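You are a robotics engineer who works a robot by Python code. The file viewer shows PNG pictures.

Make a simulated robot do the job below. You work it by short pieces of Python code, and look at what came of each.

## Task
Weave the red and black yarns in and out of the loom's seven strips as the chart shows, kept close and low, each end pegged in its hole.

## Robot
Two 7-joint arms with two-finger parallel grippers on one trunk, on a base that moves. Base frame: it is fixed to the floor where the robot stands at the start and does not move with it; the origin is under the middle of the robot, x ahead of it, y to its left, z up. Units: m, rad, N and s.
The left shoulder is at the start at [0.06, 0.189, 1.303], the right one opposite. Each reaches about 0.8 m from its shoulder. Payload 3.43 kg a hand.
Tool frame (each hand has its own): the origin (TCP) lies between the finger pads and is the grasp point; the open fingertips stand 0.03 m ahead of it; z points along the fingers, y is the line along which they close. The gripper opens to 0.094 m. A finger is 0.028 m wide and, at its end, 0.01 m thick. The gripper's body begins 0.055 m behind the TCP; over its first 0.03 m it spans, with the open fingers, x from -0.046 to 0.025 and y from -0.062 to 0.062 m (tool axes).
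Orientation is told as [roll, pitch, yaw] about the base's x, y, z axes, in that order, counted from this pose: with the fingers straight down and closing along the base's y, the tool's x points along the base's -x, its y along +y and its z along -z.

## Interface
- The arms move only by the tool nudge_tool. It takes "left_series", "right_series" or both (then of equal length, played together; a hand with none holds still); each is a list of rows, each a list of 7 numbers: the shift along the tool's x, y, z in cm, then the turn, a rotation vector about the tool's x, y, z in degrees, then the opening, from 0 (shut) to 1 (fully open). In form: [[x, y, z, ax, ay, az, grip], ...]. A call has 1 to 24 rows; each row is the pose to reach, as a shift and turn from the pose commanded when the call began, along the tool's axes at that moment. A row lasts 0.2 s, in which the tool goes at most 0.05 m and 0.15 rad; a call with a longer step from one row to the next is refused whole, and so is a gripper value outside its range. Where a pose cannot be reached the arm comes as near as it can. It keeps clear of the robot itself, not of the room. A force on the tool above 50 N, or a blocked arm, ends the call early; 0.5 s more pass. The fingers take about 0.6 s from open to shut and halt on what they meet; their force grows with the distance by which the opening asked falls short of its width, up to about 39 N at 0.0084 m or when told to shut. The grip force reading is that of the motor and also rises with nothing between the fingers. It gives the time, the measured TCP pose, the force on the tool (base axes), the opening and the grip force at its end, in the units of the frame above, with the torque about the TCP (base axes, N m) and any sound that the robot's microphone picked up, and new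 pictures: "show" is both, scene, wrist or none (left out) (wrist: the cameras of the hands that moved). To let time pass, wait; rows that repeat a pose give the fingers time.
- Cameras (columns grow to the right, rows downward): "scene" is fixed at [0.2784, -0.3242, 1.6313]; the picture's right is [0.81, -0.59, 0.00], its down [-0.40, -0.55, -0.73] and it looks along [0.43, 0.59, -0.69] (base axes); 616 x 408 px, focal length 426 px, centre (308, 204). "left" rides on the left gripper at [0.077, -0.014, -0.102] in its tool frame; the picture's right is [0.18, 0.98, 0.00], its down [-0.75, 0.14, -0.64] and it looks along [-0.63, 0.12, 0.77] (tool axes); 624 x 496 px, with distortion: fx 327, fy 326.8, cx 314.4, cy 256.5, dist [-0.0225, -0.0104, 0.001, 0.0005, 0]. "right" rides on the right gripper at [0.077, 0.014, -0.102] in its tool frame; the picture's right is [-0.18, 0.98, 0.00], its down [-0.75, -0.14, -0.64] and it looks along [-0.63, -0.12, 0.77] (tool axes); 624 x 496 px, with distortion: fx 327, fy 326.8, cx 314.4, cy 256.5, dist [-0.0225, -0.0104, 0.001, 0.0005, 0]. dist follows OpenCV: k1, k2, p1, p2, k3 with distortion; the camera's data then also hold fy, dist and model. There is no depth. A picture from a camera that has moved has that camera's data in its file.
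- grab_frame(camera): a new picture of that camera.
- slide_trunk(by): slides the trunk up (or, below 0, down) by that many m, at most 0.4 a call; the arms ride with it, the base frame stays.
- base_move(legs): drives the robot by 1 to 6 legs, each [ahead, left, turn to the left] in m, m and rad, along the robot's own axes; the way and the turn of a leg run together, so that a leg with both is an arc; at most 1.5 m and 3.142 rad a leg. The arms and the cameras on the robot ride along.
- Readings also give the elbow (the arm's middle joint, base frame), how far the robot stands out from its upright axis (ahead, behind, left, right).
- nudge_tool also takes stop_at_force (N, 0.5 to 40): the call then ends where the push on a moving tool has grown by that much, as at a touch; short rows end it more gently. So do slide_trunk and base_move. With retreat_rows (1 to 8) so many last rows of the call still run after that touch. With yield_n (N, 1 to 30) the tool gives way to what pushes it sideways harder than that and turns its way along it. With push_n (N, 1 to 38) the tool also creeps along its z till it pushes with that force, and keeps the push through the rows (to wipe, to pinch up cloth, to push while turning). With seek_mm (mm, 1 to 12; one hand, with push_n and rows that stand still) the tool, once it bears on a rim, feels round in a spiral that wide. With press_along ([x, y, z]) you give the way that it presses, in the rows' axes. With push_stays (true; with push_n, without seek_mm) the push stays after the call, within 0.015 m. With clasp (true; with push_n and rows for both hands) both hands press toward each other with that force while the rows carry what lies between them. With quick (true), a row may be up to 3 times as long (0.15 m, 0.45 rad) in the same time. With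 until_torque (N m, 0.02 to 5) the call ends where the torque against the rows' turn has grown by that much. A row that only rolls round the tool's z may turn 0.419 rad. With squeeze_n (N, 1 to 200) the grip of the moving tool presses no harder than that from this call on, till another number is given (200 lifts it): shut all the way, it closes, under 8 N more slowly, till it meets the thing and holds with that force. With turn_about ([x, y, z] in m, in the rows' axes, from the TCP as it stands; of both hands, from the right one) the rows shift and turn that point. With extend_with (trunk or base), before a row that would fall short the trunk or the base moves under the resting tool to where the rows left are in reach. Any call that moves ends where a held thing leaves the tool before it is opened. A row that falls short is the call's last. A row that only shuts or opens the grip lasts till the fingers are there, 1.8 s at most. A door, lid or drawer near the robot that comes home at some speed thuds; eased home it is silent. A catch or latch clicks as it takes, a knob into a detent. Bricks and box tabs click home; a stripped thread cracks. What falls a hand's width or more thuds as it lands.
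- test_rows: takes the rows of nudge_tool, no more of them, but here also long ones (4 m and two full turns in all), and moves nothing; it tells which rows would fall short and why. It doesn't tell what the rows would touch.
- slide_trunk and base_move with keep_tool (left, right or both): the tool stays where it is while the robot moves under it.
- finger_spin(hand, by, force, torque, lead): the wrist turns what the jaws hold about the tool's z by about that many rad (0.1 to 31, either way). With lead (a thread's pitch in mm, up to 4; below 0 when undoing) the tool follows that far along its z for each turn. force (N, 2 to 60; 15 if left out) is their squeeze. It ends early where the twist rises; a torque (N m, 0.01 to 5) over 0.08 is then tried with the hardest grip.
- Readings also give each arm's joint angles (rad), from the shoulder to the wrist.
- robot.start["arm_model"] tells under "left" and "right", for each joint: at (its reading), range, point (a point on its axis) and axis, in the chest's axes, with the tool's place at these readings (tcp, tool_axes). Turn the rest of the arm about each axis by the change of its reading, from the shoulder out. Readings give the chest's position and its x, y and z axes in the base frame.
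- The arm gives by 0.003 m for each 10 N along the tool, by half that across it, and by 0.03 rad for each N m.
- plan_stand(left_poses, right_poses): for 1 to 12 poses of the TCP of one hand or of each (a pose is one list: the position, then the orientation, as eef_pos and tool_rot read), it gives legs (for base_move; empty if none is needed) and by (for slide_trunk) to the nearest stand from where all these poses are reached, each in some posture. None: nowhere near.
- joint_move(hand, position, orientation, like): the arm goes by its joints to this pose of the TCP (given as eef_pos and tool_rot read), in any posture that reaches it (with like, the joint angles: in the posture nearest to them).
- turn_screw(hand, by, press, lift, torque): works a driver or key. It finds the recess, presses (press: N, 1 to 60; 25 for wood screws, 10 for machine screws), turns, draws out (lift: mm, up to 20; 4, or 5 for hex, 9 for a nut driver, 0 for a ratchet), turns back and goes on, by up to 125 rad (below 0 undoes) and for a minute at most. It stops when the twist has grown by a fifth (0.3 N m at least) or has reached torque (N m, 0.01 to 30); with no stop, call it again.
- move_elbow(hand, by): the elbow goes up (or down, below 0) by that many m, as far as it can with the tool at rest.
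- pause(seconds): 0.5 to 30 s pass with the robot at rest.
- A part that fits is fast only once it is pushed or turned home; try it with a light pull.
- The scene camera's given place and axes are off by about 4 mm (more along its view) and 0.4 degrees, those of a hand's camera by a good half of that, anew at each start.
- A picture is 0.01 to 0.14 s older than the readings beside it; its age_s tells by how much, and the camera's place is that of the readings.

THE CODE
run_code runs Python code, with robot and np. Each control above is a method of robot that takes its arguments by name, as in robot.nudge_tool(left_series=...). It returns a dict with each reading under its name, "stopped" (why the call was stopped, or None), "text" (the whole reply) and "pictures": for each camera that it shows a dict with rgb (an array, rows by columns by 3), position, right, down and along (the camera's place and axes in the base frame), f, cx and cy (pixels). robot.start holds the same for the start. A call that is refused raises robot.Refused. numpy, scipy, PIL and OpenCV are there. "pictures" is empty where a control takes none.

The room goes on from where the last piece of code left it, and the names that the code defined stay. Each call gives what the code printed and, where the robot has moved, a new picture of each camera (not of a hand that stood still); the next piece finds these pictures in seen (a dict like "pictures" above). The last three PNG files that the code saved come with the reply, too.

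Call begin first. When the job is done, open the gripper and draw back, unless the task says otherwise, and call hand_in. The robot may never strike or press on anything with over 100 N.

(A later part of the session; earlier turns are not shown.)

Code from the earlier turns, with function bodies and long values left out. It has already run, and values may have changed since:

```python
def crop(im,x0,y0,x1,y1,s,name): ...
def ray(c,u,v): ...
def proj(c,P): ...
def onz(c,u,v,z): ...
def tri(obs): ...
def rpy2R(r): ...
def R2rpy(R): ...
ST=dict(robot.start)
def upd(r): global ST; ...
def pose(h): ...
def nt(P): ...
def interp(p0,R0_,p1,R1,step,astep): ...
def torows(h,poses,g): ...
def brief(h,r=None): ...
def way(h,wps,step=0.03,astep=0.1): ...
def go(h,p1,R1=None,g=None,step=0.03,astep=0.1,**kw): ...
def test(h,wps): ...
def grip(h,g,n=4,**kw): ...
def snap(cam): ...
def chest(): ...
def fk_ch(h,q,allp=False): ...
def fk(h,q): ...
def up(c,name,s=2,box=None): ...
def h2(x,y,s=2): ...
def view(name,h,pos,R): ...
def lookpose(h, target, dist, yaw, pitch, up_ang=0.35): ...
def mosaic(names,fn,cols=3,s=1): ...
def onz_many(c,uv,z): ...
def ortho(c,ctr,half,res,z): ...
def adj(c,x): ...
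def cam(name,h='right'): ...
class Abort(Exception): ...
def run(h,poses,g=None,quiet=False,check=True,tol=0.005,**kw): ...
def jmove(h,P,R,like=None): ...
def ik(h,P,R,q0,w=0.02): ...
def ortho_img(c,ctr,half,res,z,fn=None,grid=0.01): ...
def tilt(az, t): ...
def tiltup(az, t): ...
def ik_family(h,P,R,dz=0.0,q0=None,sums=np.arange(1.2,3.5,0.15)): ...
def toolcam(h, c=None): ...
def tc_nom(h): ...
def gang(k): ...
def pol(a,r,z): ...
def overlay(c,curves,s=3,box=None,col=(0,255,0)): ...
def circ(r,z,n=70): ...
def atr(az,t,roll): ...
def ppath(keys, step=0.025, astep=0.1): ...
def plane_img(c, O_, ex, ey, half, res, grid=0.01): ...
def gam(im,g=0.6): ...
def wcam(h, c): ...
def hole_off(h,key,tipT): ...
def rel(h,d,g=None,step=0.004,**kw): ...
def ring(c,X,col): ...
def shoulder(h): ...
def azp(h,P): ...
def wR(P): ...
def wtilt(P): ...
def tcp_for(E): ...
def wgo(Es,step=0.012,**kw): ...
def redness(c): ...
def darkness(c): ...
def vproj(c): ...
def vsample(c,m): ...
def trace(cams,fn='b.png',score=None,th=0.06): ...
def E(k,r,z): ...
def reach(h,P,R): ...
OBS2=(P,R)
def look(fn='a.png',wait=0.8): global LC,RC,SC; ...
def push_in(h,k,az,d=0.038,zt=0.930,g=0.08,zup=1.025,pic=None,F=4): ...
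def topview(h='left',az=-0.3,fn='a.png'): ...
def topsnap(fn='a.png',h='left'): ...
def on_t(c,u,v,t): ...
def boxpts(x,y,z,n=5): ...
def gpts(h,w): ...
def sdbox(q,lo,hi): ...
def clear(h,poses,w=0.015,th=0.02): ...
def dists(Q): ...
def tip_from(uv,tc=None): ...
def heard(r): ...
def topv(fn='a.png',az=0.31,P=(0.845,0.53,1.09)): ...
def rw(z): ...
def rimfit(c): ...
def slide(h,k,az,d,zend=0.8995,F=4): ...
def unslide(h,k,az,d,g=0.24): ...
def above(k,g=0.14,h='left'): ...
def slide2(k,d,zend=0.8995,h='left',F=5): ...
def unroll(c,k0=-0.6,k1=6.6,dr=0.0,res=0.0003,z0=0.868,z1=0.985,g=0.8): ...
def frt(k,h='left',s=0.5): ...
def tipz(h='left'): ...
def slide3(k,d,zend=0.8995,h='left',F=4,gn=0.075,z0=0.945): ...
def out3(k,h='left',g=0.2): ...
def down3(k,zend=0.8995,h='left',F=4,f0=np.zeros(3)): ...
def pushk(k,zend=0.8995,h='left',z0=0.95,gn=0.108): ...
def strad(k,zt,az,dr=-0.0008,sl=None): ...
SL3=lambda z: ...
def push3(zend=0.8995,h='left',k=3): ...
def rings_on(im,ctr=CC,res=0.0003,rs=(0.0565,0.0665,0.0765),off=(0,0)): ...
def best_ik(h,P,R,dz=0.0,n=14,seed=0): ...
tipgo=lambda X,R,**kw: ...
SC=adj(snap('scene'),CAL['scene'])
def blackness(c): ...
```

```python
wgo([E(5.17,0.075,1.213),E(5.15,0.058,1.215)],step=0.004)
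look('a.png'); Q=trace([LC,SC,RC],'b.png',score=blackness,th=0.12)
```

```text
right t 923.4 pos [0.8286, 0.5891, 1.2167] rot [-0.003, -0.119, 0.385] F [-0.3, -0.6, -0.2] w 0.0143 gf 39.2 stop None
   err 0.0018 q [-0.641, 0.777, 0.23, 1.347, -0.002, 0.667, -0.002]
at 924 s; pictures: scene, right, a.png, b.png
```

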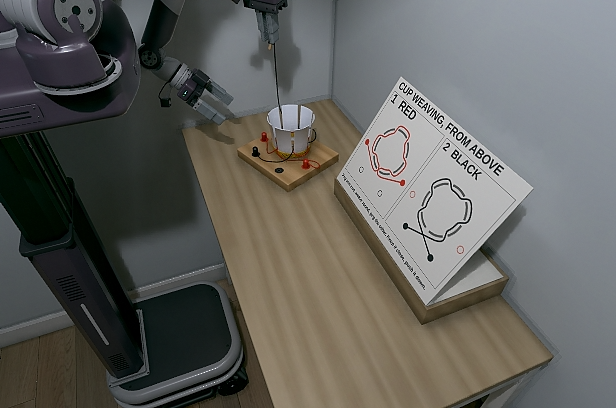

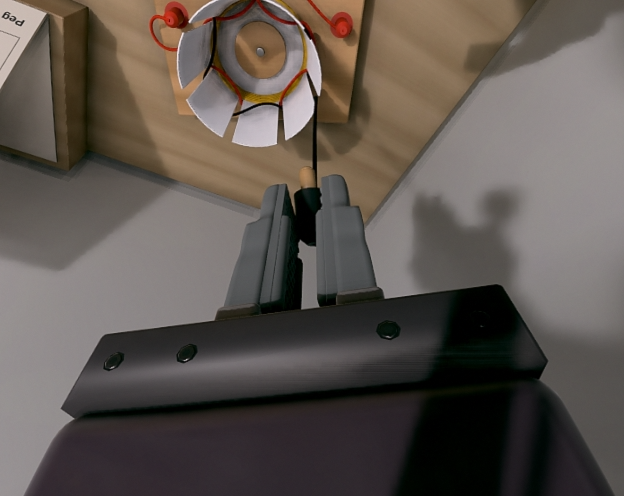

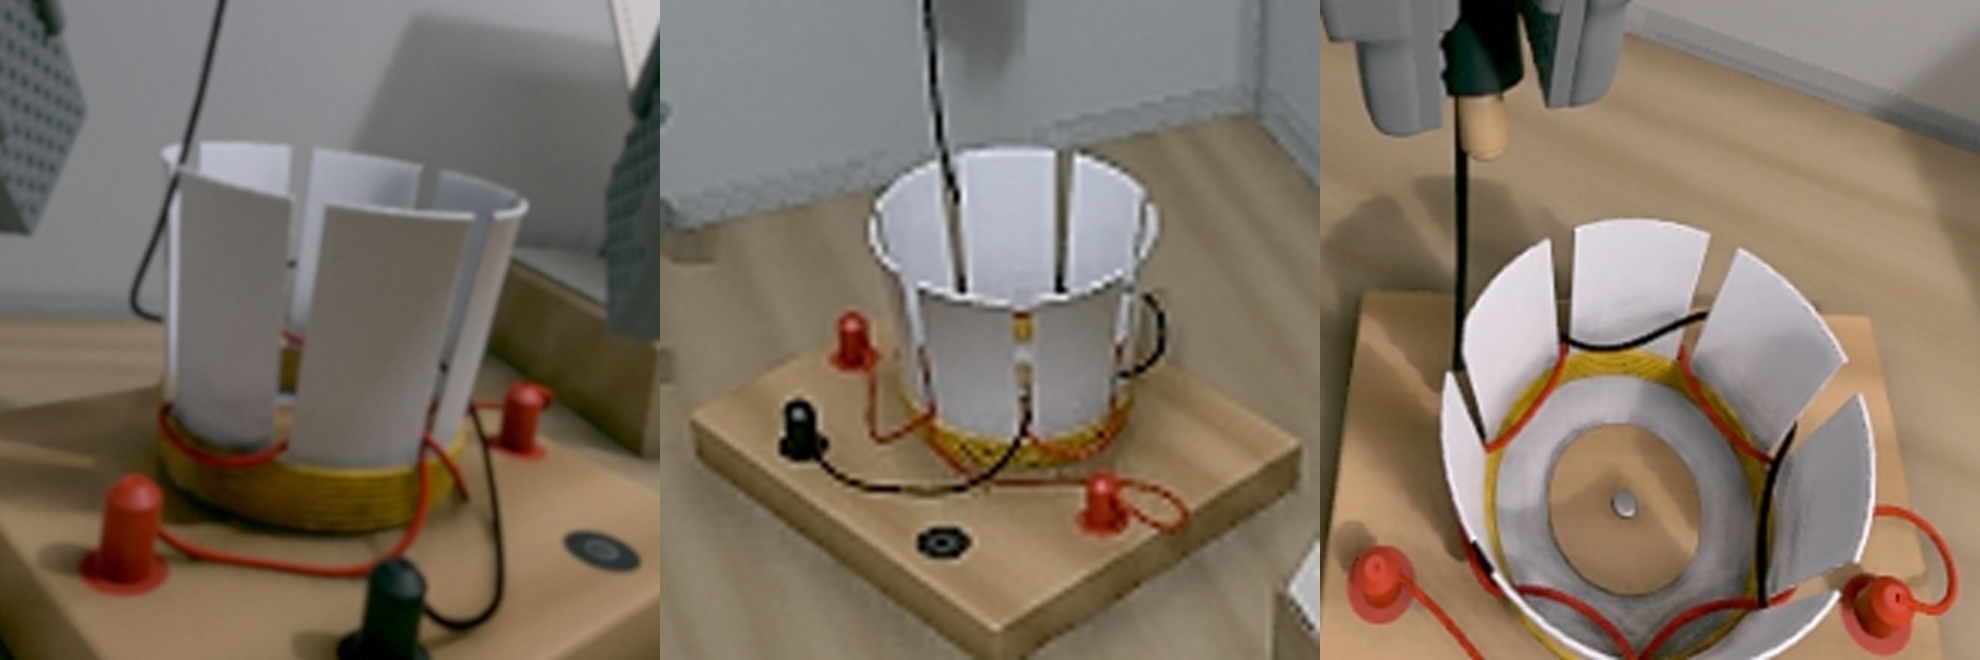

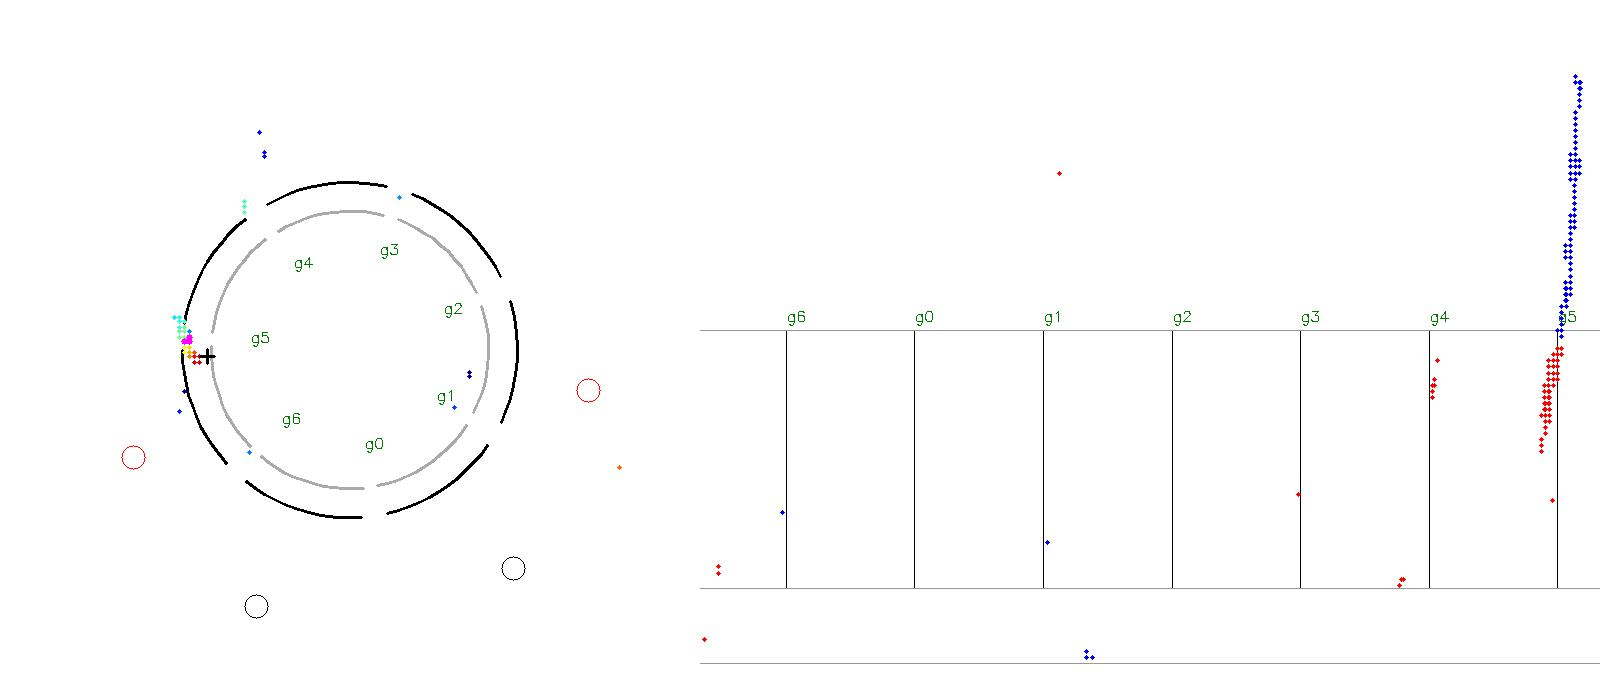

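```python
wgo([E(5.3,0.03,1.214)],step=0.004,quiet=True)
look('c.png',wait=0.3)
wgo([E(7.0,0.02,1.205),E(7.6,0.05,1.18),E(7.6,0.054,1.152)],step=0.005)
look('a.png'); Q=trace([LC,SC,RC],'b.png',score=blackness,th=0.12)
```

```text
Traceback (most recent call last):
  File "code160", line 2, in <module>
    look('c.png',wait=0.3)
    ~~~~^^^^^^^^^^^^^^^^^^
  File "code61", line 5, in look
    if wait: upd(robot.pause(seconds=wait))
                 ~~~~~~~~~~~^^^^^^^^^^^^^^
Refused: 0.3 is not a number from 0.5 to 30
at 926 s; pictures: scene, right
```

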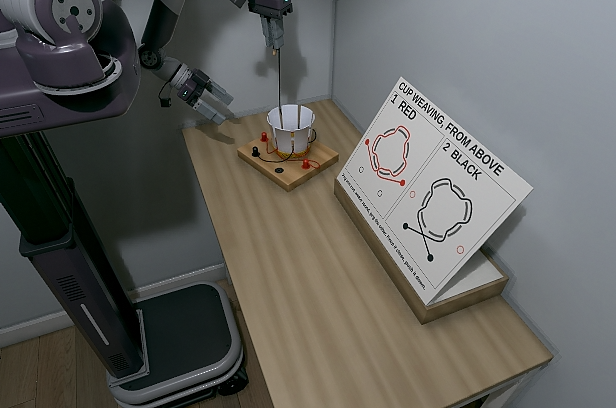

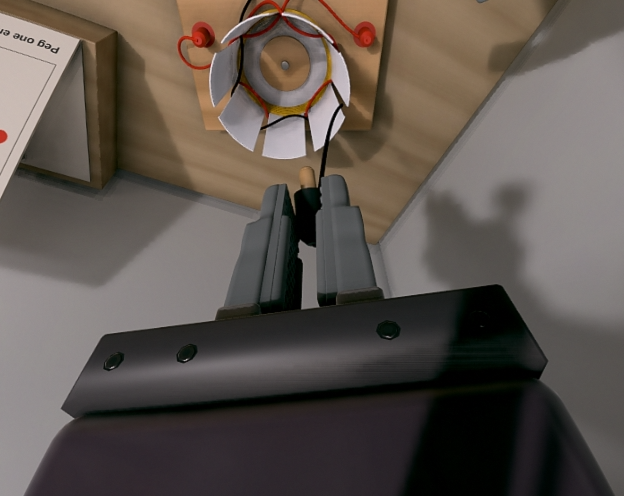

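```python
wgo([E(7.0,0.02,1.205),E(7.6,0.05,1.18),E(7.6,0.054,1.152)],step=0.005)
look('a.png'); Q=trace([LC,SC,RC],'b.png',score=blackness,th=0.12)
```

```text
right t 930.9 pos [0.7886, 0.5014, 1.1526] rot [0.001, 0.004, 0.238] F [0.0, 0.3, 0.3] w 0.0143 gf 38.9 stop None
   err 0.0012 q [-0.49, 0.78, 0.342, 1.466, 0.0, 0.555, -0.005]
at 932 s; pictures: scene, right, a.png, b.png
```

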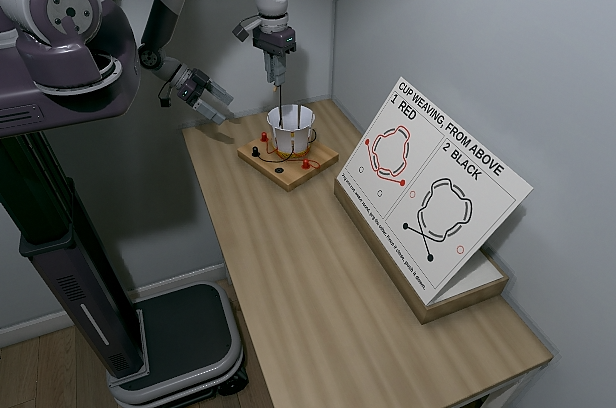

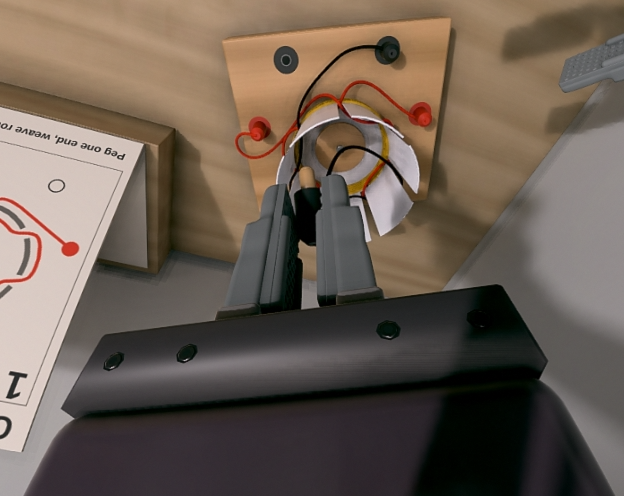

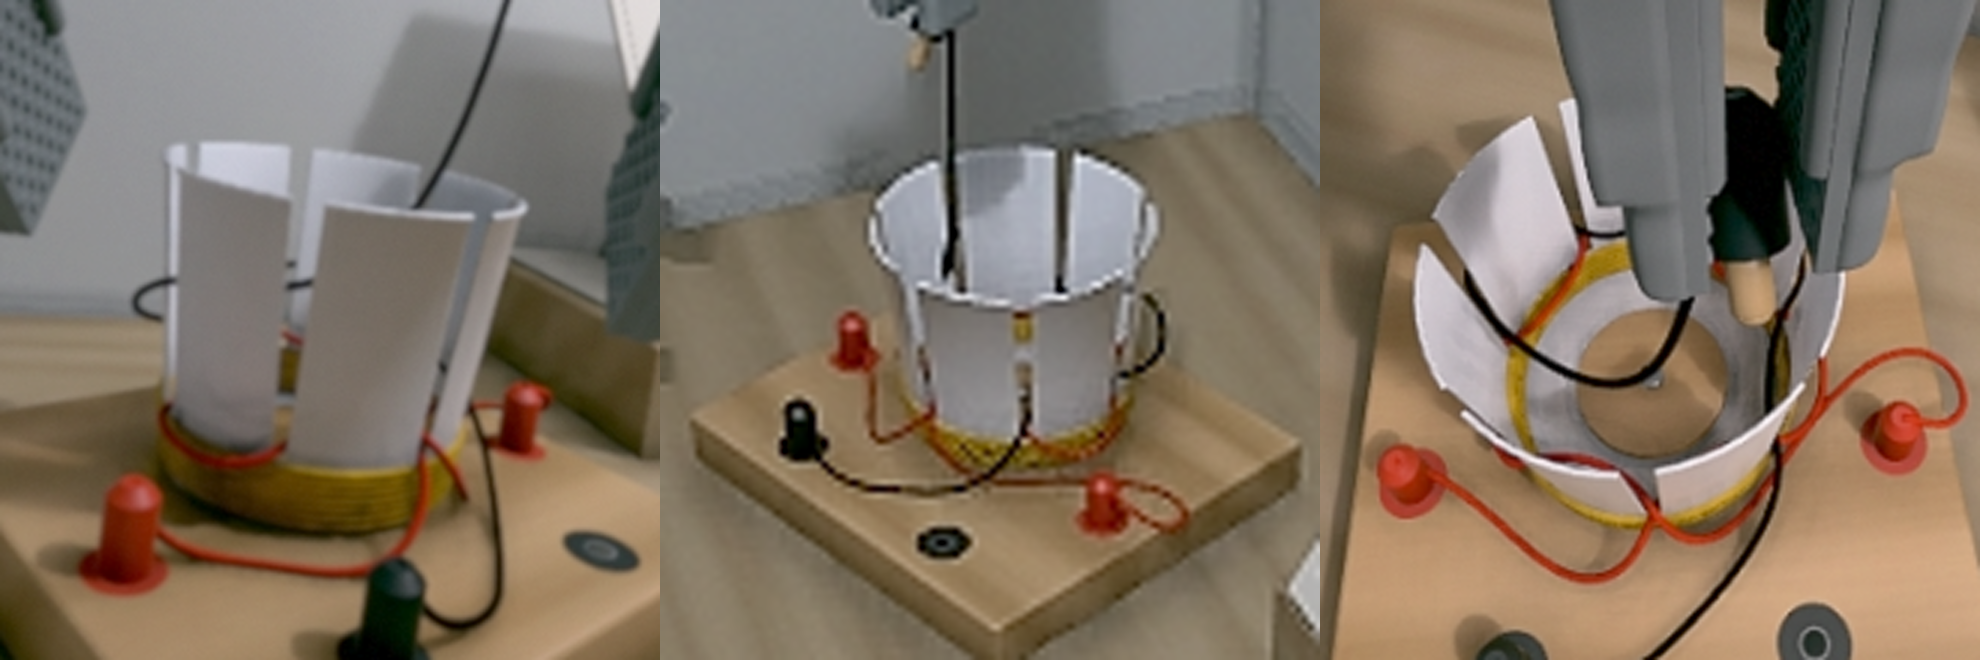

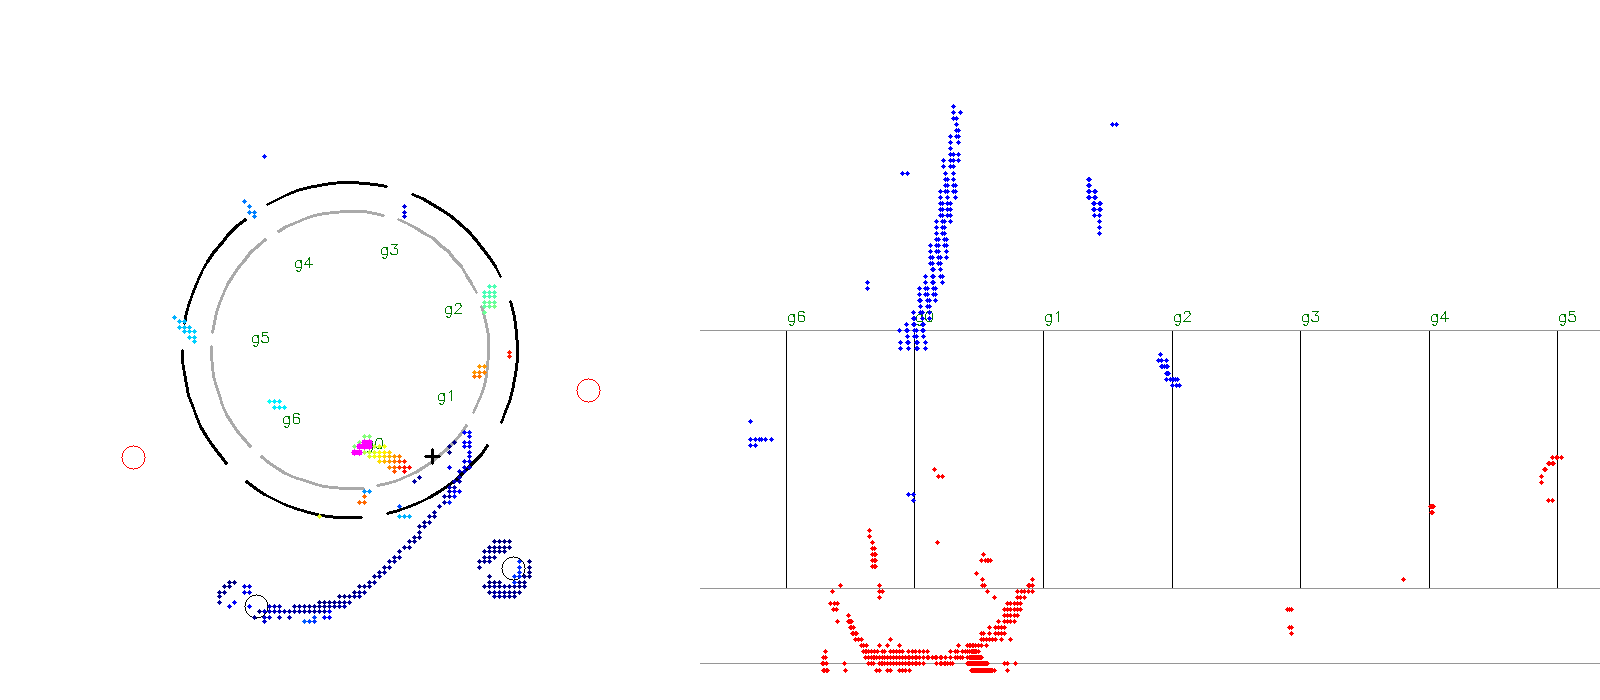

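```python
wgo([E(6.8,0.045,1.158),E(6.1,0.055,1.166),E(6.0,0.072,1.166)],step=0.005)
look('a.png'); Q=trace([LC,SC,RC],'b.png',score=blackness,th=0.12)
```

```text
right t 935.7 pos [0.7808, 0.5799, 1.1631] rot [0.006, -0.004, 0.401] F [-0.3, 1.0, 0.0] w 0.0143 gf 38.9 stop None
   err 0.0034 q [-0.658, 0.792, 0.314, 1.417, 0.01, 0.613, -0.007]
at 937 s; pictures: scene, right, a.png, b.png
```

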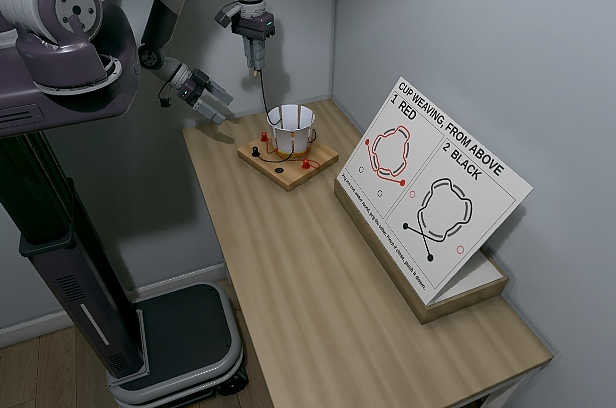

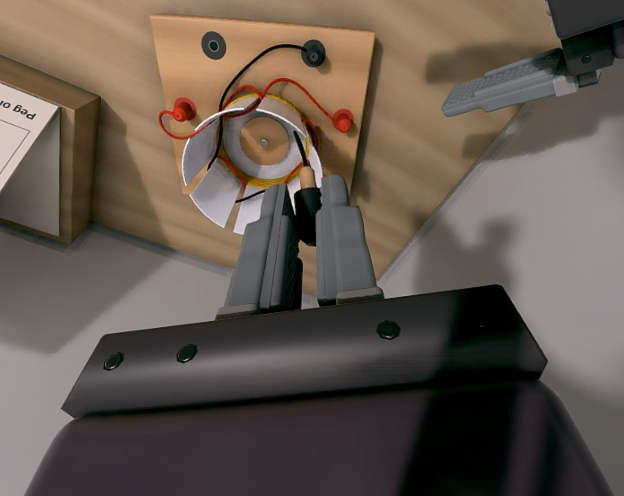

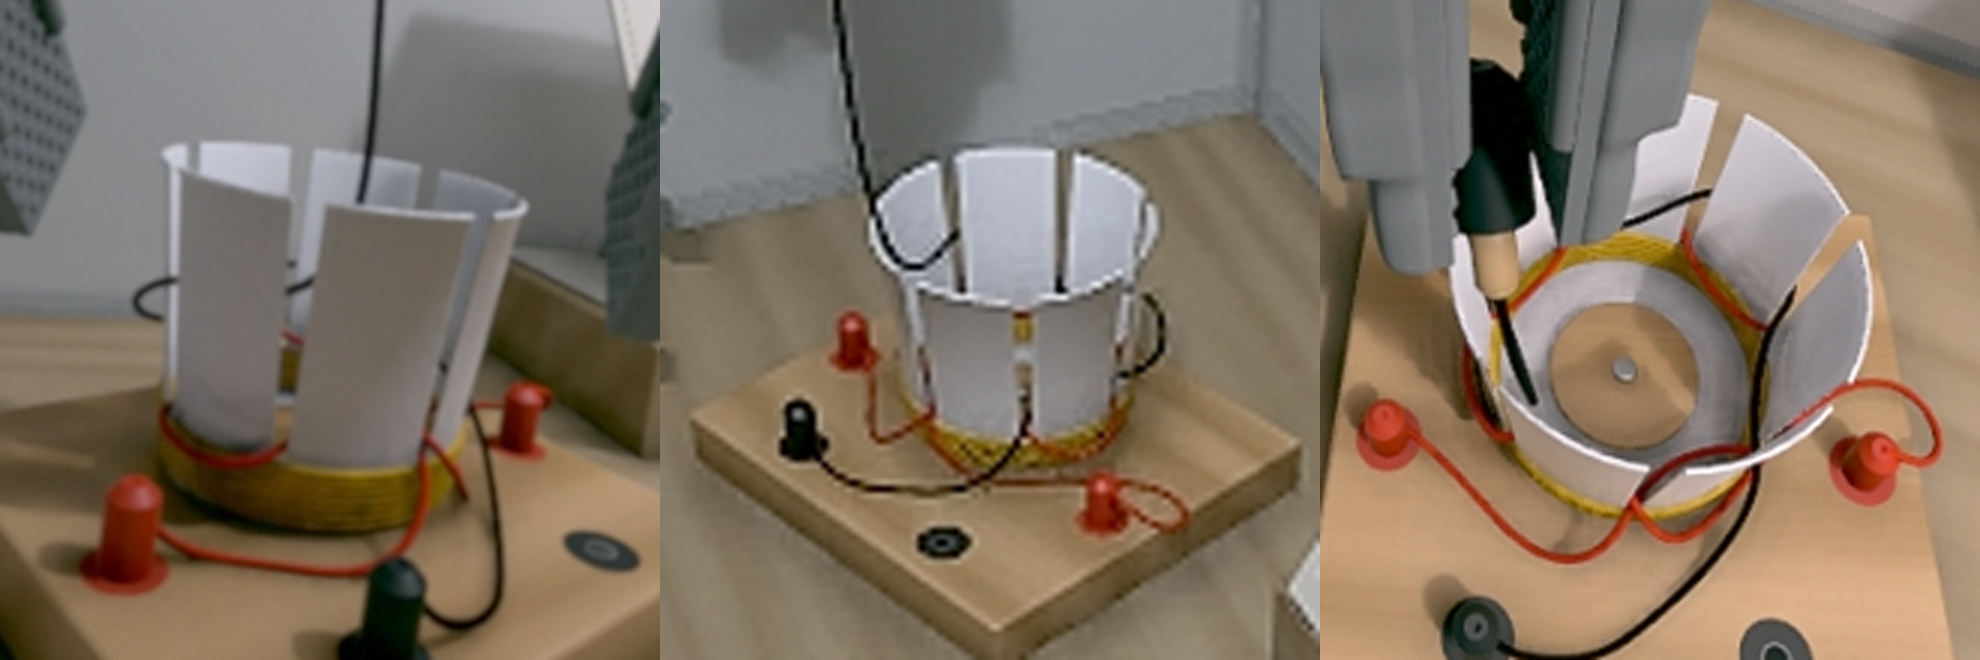

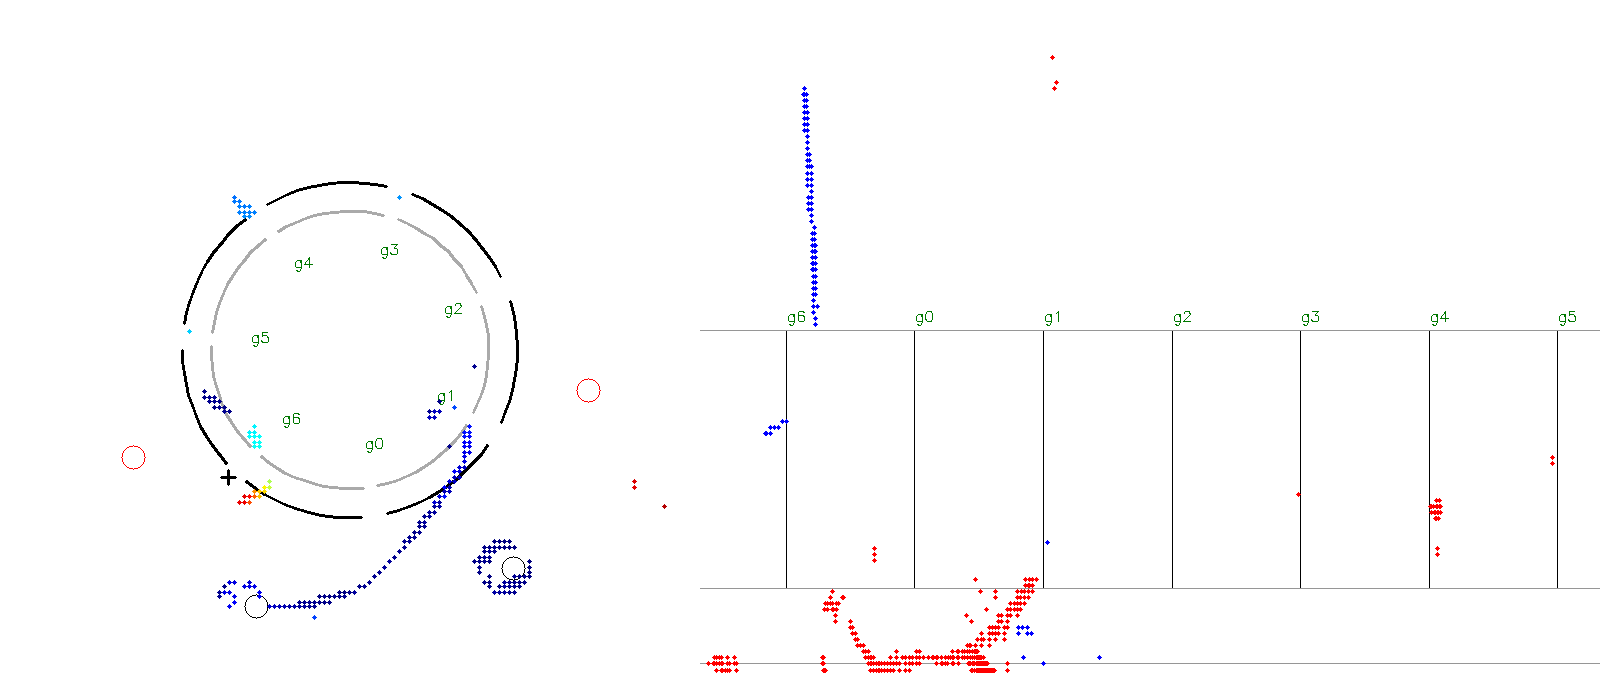

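```python
wgo([E(5.9,0.066,1.171)],step=0.003)
look('a.png'); Q=trace([LC,SC,RC],'b.png',score=blackness,th=0.12)
```

```text
right t 938.4 pos [0.7846, 0.5804, 1.1714] rot [-0.004, 0.0, 0.399] F [0.7, -0.4, -0.1] w 0.0143 gf 38.8 stop None
   err 0.0030 q [-0.661, 0.796, 0.297, 1.398, -0.009, 0.651, 0.012]
at 939 s; pictures: scene, right, a.png, b.png
```

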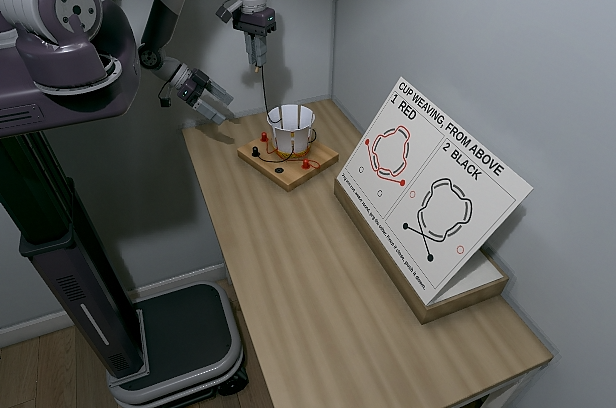

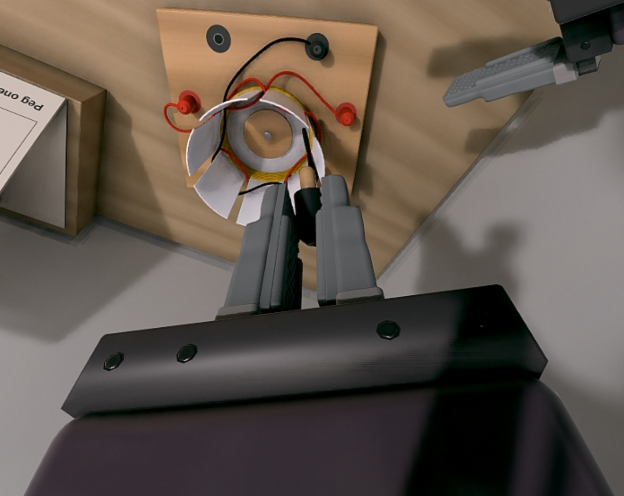

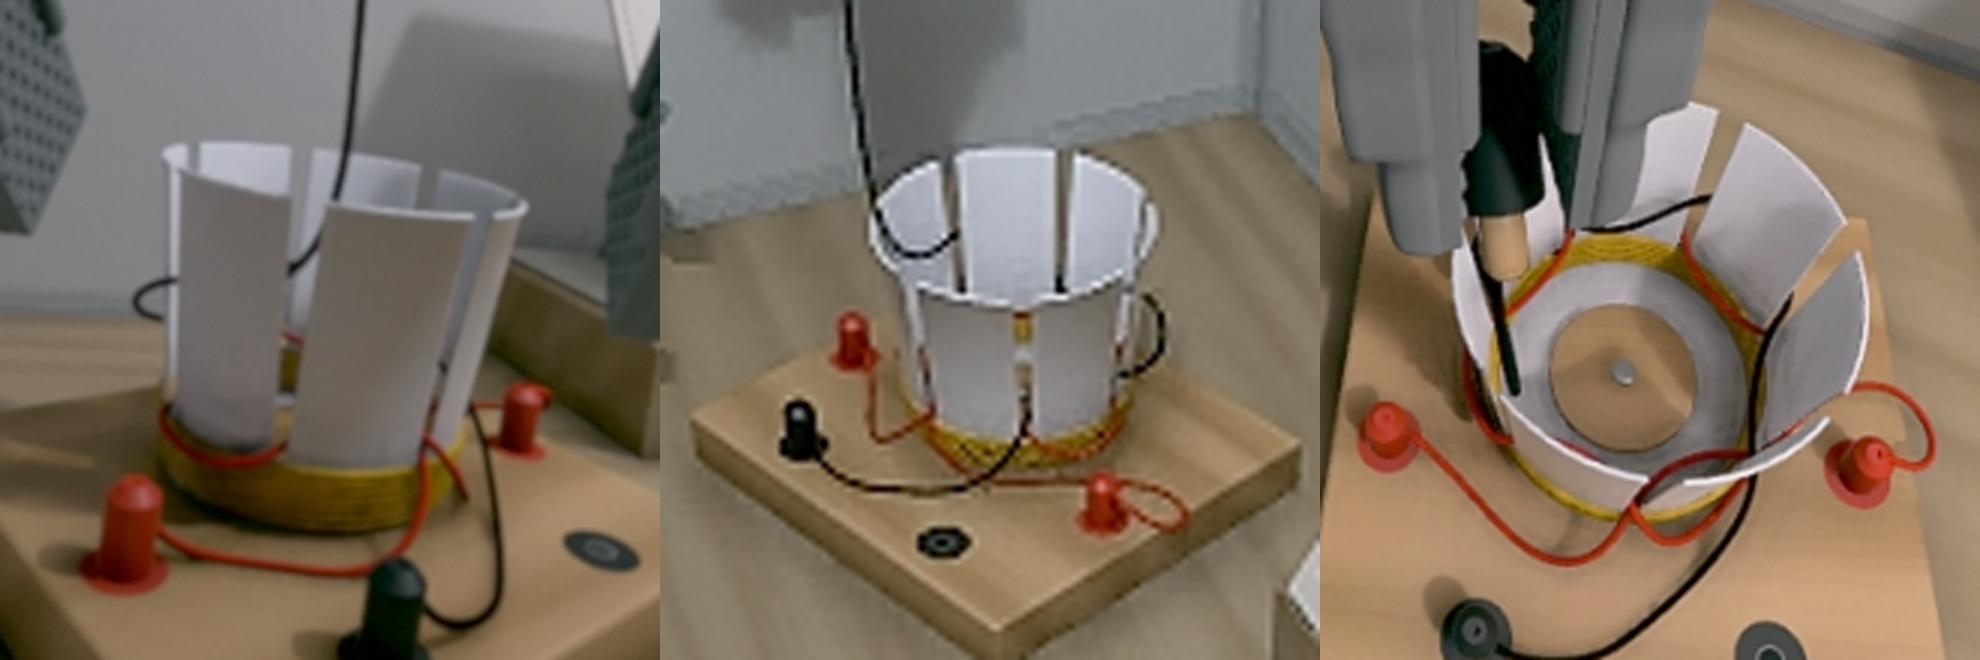

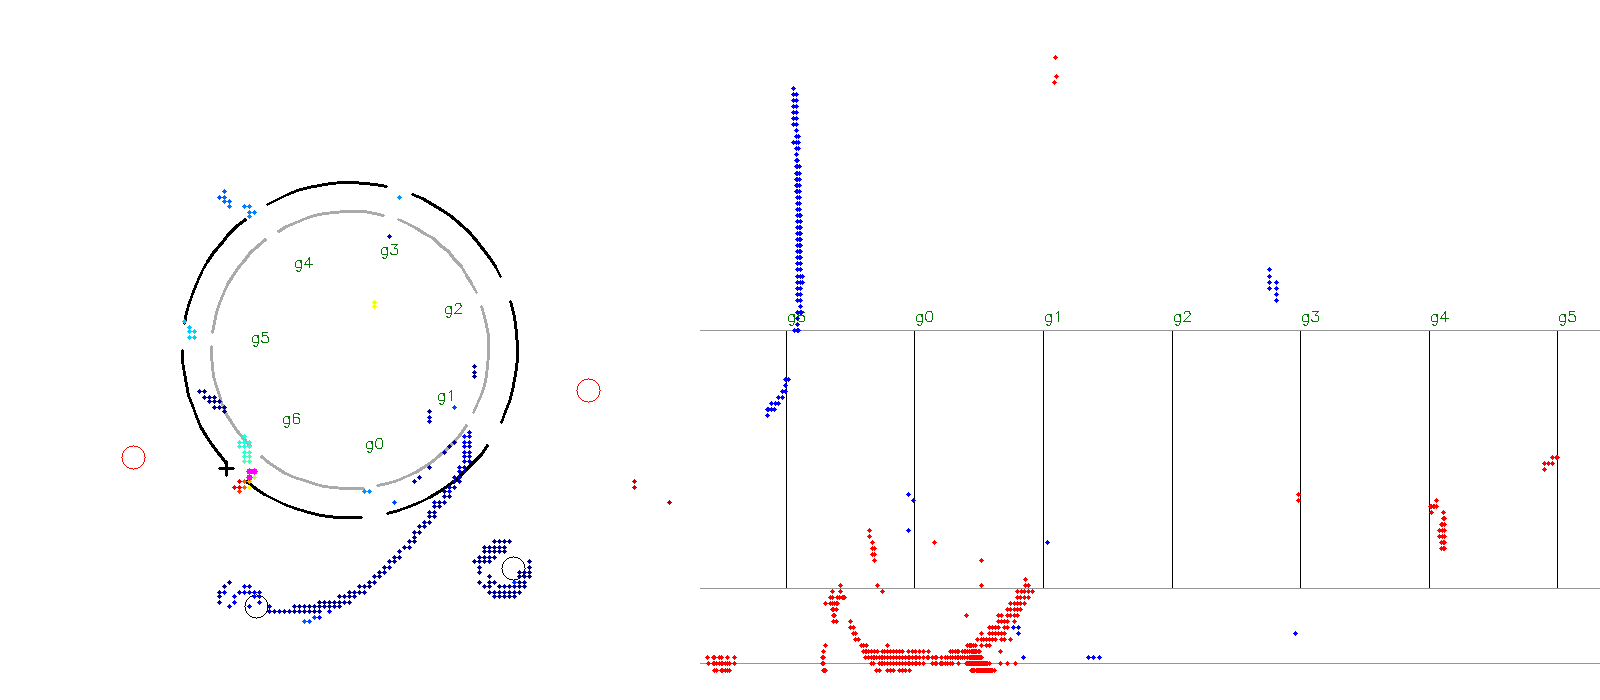

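```python
wgo([E(5.82,0.07,1.1735),E(5.86,0.095,1.172)],step=0.003)
look('a.png'); Q=trace([LC,SC,RC],'b.png',score=blackness,th=0.12)
```

```text
right t 942.0 pos [0.7715, 0.6023, 1.1733] rot [-0.002, 0.002, 0.458] F [-0.1, -0.3, -0.2] w 0.0143 gf 38.8 stop None
   err 0.0015 q [-0.717, 0.785, 0.302, 1.407, -0.007, 0.649, 0.007]
at 943 s; pictures: scene, right, a.png, b.png
```

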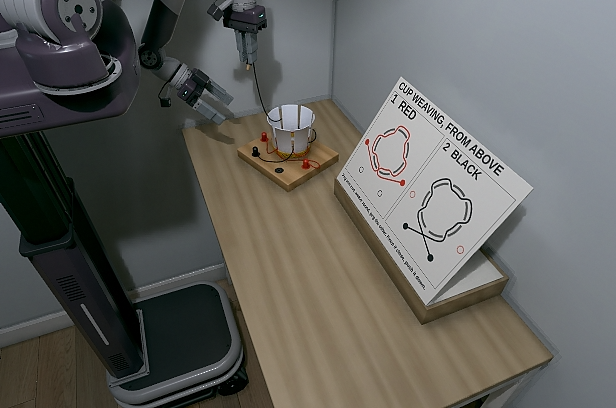

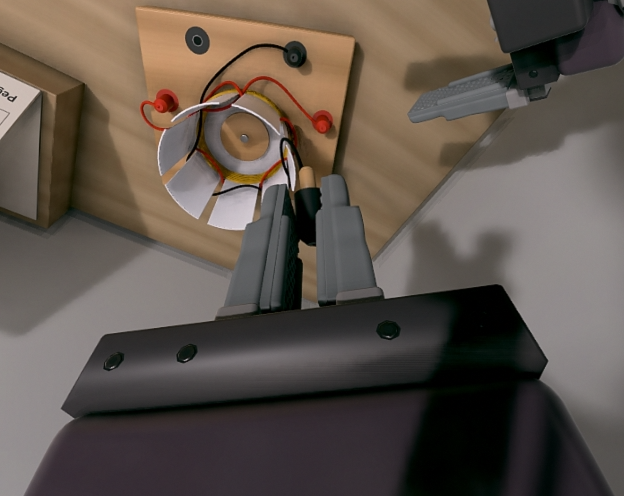

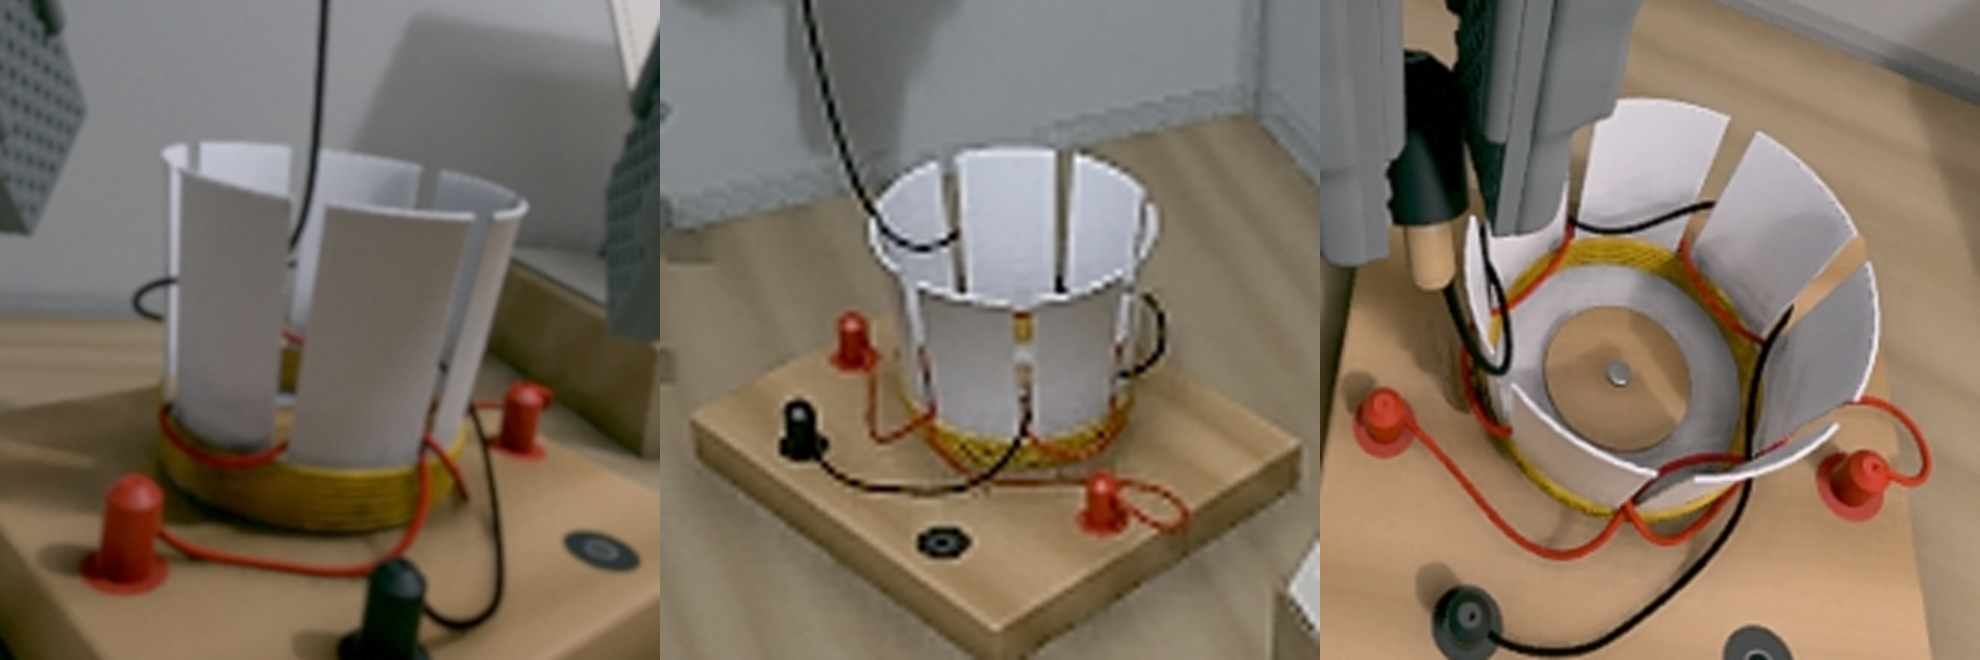

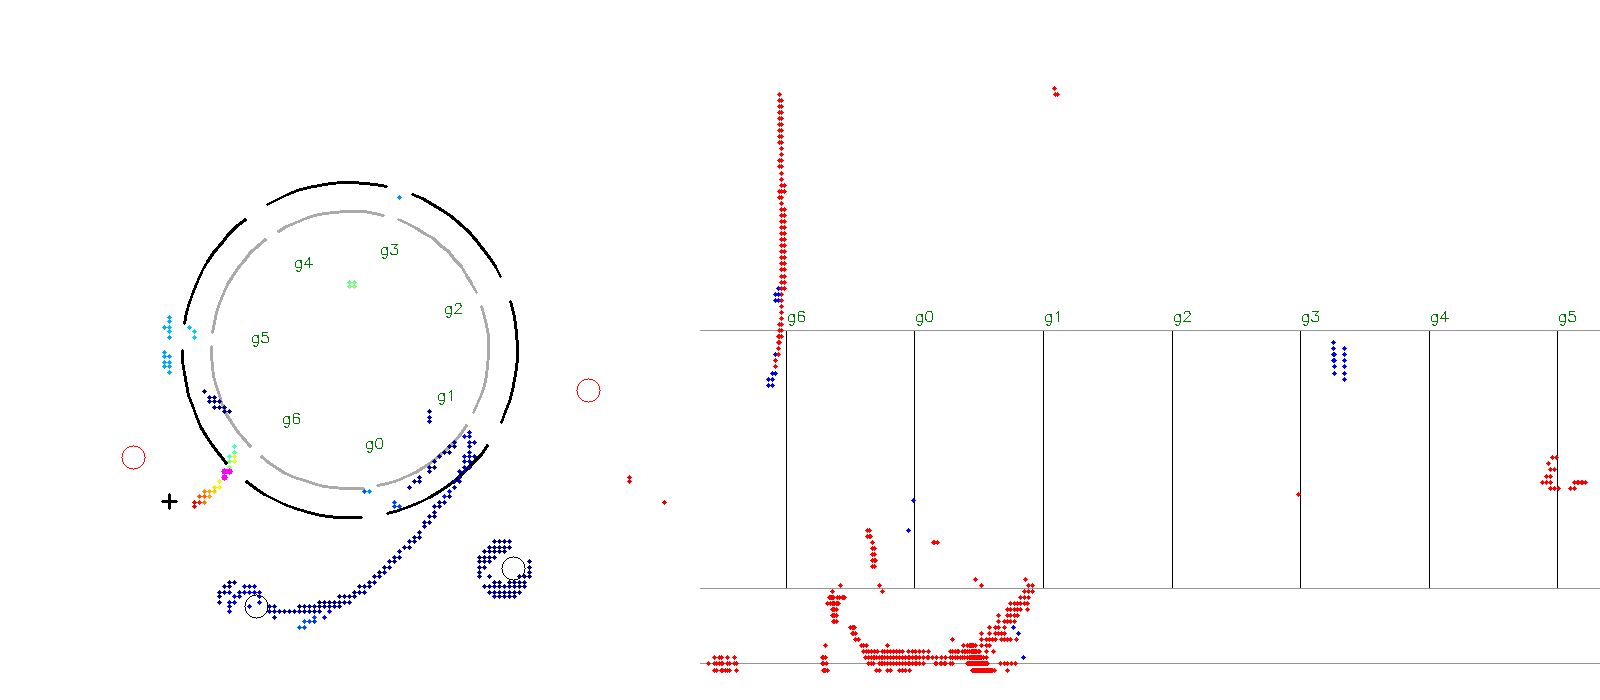

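```python
wgo([E(5.98,0.115,1.15)],step=0.004,quiet=True)
from scipy.spatial import cKDTree
def gg(psL,psR=None):
    psR=psR or [pose('right')]
    QL=np.vstack(list(gpts('left',ST['left_grip_width']).values())); QR=np.vstack(list(gpts('right',ST['right_grip_width']).values()))
    return min(cKDTree(P+QL@R.T).query(P2+QR@R2.T)[0].min() for P,R in psL for P2,R2 in psR)
print(list(gpts('left',0.09).keys()))
PLk=np.array([0.64,0.755,1.20])
P0,R0_=pose('left')
psL=way('left',[(np.array([0.675,0.72,1.04]),tilt(-0.4,0.65)),(np.array([0.655,0.75,1.10]),tilt(azp('left',[0.655,0.75,1.1]),0.5))],0.015,0.06)
print(len(psL),gg(psL)); clear('left',psL,w=0.094,th=0.08)
print(robot.test_rows(left_series=torows('left',psL,1.0))['text'])
psR=[(tcp_for(e),wR(tcp_for(e))) for e in (E(6.1,0.14,1.12),E(6.3,0.16,1.06),E(6.6,0.18,1.0))]
print(gg(psL[-1:],psR))
```

```text
['body', 'box', 'cam', 'wrist', 'fing']
13 0.06773735126716901
clearances {('wrist', 'wall'): (0.0661, 0), ('body', 'wall'): (0.062, 12), ('fing', 'wall'): (0.0575, 12)}
left hand would fall short: row 6, 7, 8, 9, 10, 11, 12, 13 (row 6: the arm would meet the robot's body; short by 0.009 m and 0.052 rad; no clear posture reaches the last pose from here; it does with the base -0.071 m ahead and 0.071 to the left; it does with the tool turned by [-0.14, 0.192, -0.087] rad about the base axes; with extend_with the robot looks for a place from which the rows are in reach)
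0.027314935625564495
at 945 s; pictures: scene, right
```

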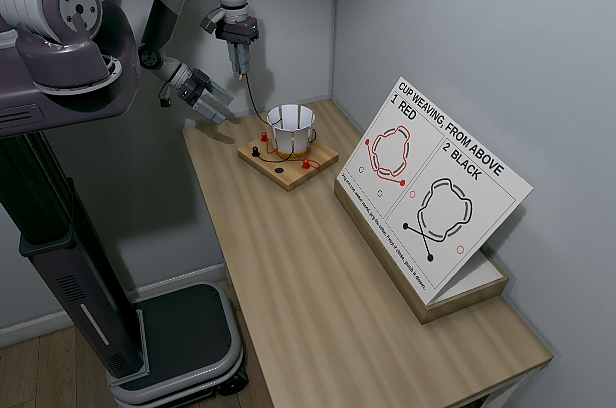

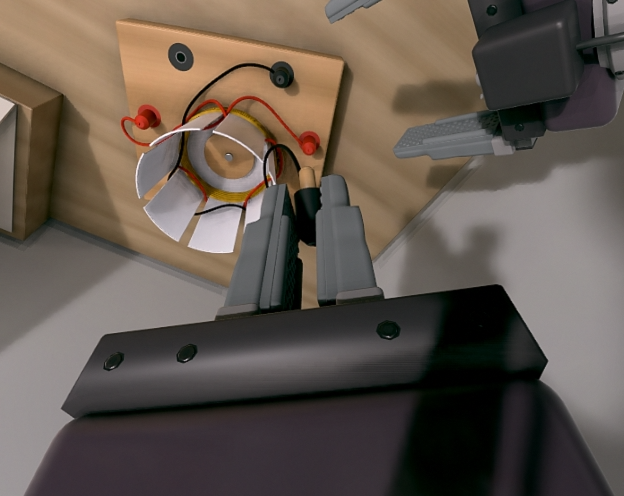

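```python
grip('left',0.1,n=3)
Es=[E(6.25,0.125,1.115),E(6.55,0.135,1.075),E(6.85,0.15,1.04),E(7.05,0.175,1.0)]
for e in Es:
    p=tcp_for(e); print(np.round(p,3),round(wtilt(p),2),round(gg([pose('left')],[(p,wR(p))]),3))
P0,R0_=pose('left')
for Pt,Rt in (([0.69,0.70,1.03],tilt(-0.6,0.8)),([0.72,0.73,1.04],tilt(-0.4,0.8)),([0.76,0.72,1.05],tilt(-0.3,0.7))):
    psL=way('left',[(np.array(Pt),Rt)],0.015,0.06); print(Pt,robot.test_rows(left_series=torows('left',psL,0.1))['text'][:100],round(gg(psL),3),[round(gg(psL[-1:],[(tcp_for(e),wR(tcp_for(e)))]),3) for e in Es]); clear('left',psL,w=0.01,th=0.09)
```

```text
left t 946.6 pos [0.6941, 0.6596, 1.0149] rot [0.006, -0.852, -0.711] F [0.3, -0.7, 0.1] w 0.0084 gf 0.0 stop None
[0.724 0.592 1.115] 0.0 0.046
[0.701 0.564 1.075] 0.0 0.037
[0.682 0.53  1.04 ] 0.0 0.046
[0.66  0.499 1.   ] 0.0 0.067
[0.69, 0.7, 1.03] every row is in reach 0.071 [np.float64(0.065), np.float64(0.055), np.float64(0.076), np.float64(0.097)]
clearances {('body', 'wall'): (0.0673, 2), ('wrist', 'wall'): (0.0481, 2)}
[0.72, 0.73, 1.04] every row is in reach 0.066 [np.float64(0.064), np.float64(0.062), np.float64(0.084), np.float64(0.114)]
clearances {('body', 'wall'): (0.0486, 5), ('wrist', 'wall'): (0.0502, 5), ('box', 'wall'): (0.088, 5)}
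[0.76, 0.72, 1.05] every row is in reach 0.043 [np.float64(0.031), np.float64(0.04), np.float64(0.077), np.float64(0.112)]
clearances {('wrist', 'wall'): (0.0651, 0), ('body', 'wall'): (0.0588, 7)}
at 947 s; pictures: scene, left
```

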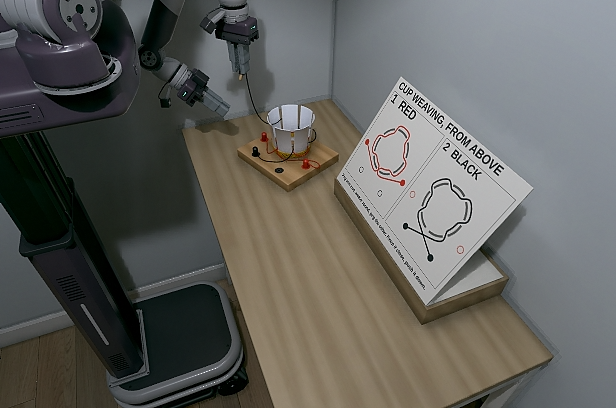

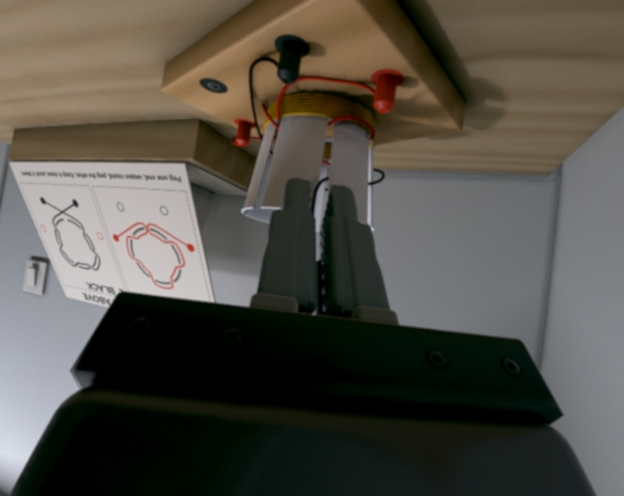

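```python
go('left',[0.69,0.70,1.03],tilt(-0.6,0.8),step=0.012,astep=0.05)
wgo(Es,step=0.005)
grip('left',0.7,n=3)
look('a.png'); Q=trace([LC,SC,RC],'b.png',score=blackness,th=0.12)
```

```text
left t 948.0 pos [0.69, 0.6993, 1.0311] rot [-0.006, -0.805, -0.594] F [0.5, 0.8, 0.4] w 0.0084 gf 0.0 stop None
   err 0.0013 q [0.419, 0.798, 1.304, 1.623, -0.548, -1.274, -0.405]
right t 957.5 pos [0.6602, 0.5014, 0.9992] rot [-0.003, -0.002, 0.316] F [-0.9, 1.2, 0.3] w 0.0143 gf 39.1 stop None
   err 0.0023 q [-0.586, 0.876, 0.766, 1.484, -0.208, 0.012, 0.222]
left t 958.6 pos [0.6901, 0.6993, 1.0315] rot [-0.011, -0.803, -0.592] F [0.1, 0.0, 0.5] w 0.0658 gf 0.1 stop None
at 959 s; pictures: scene, right, left, a.png, b.png
```

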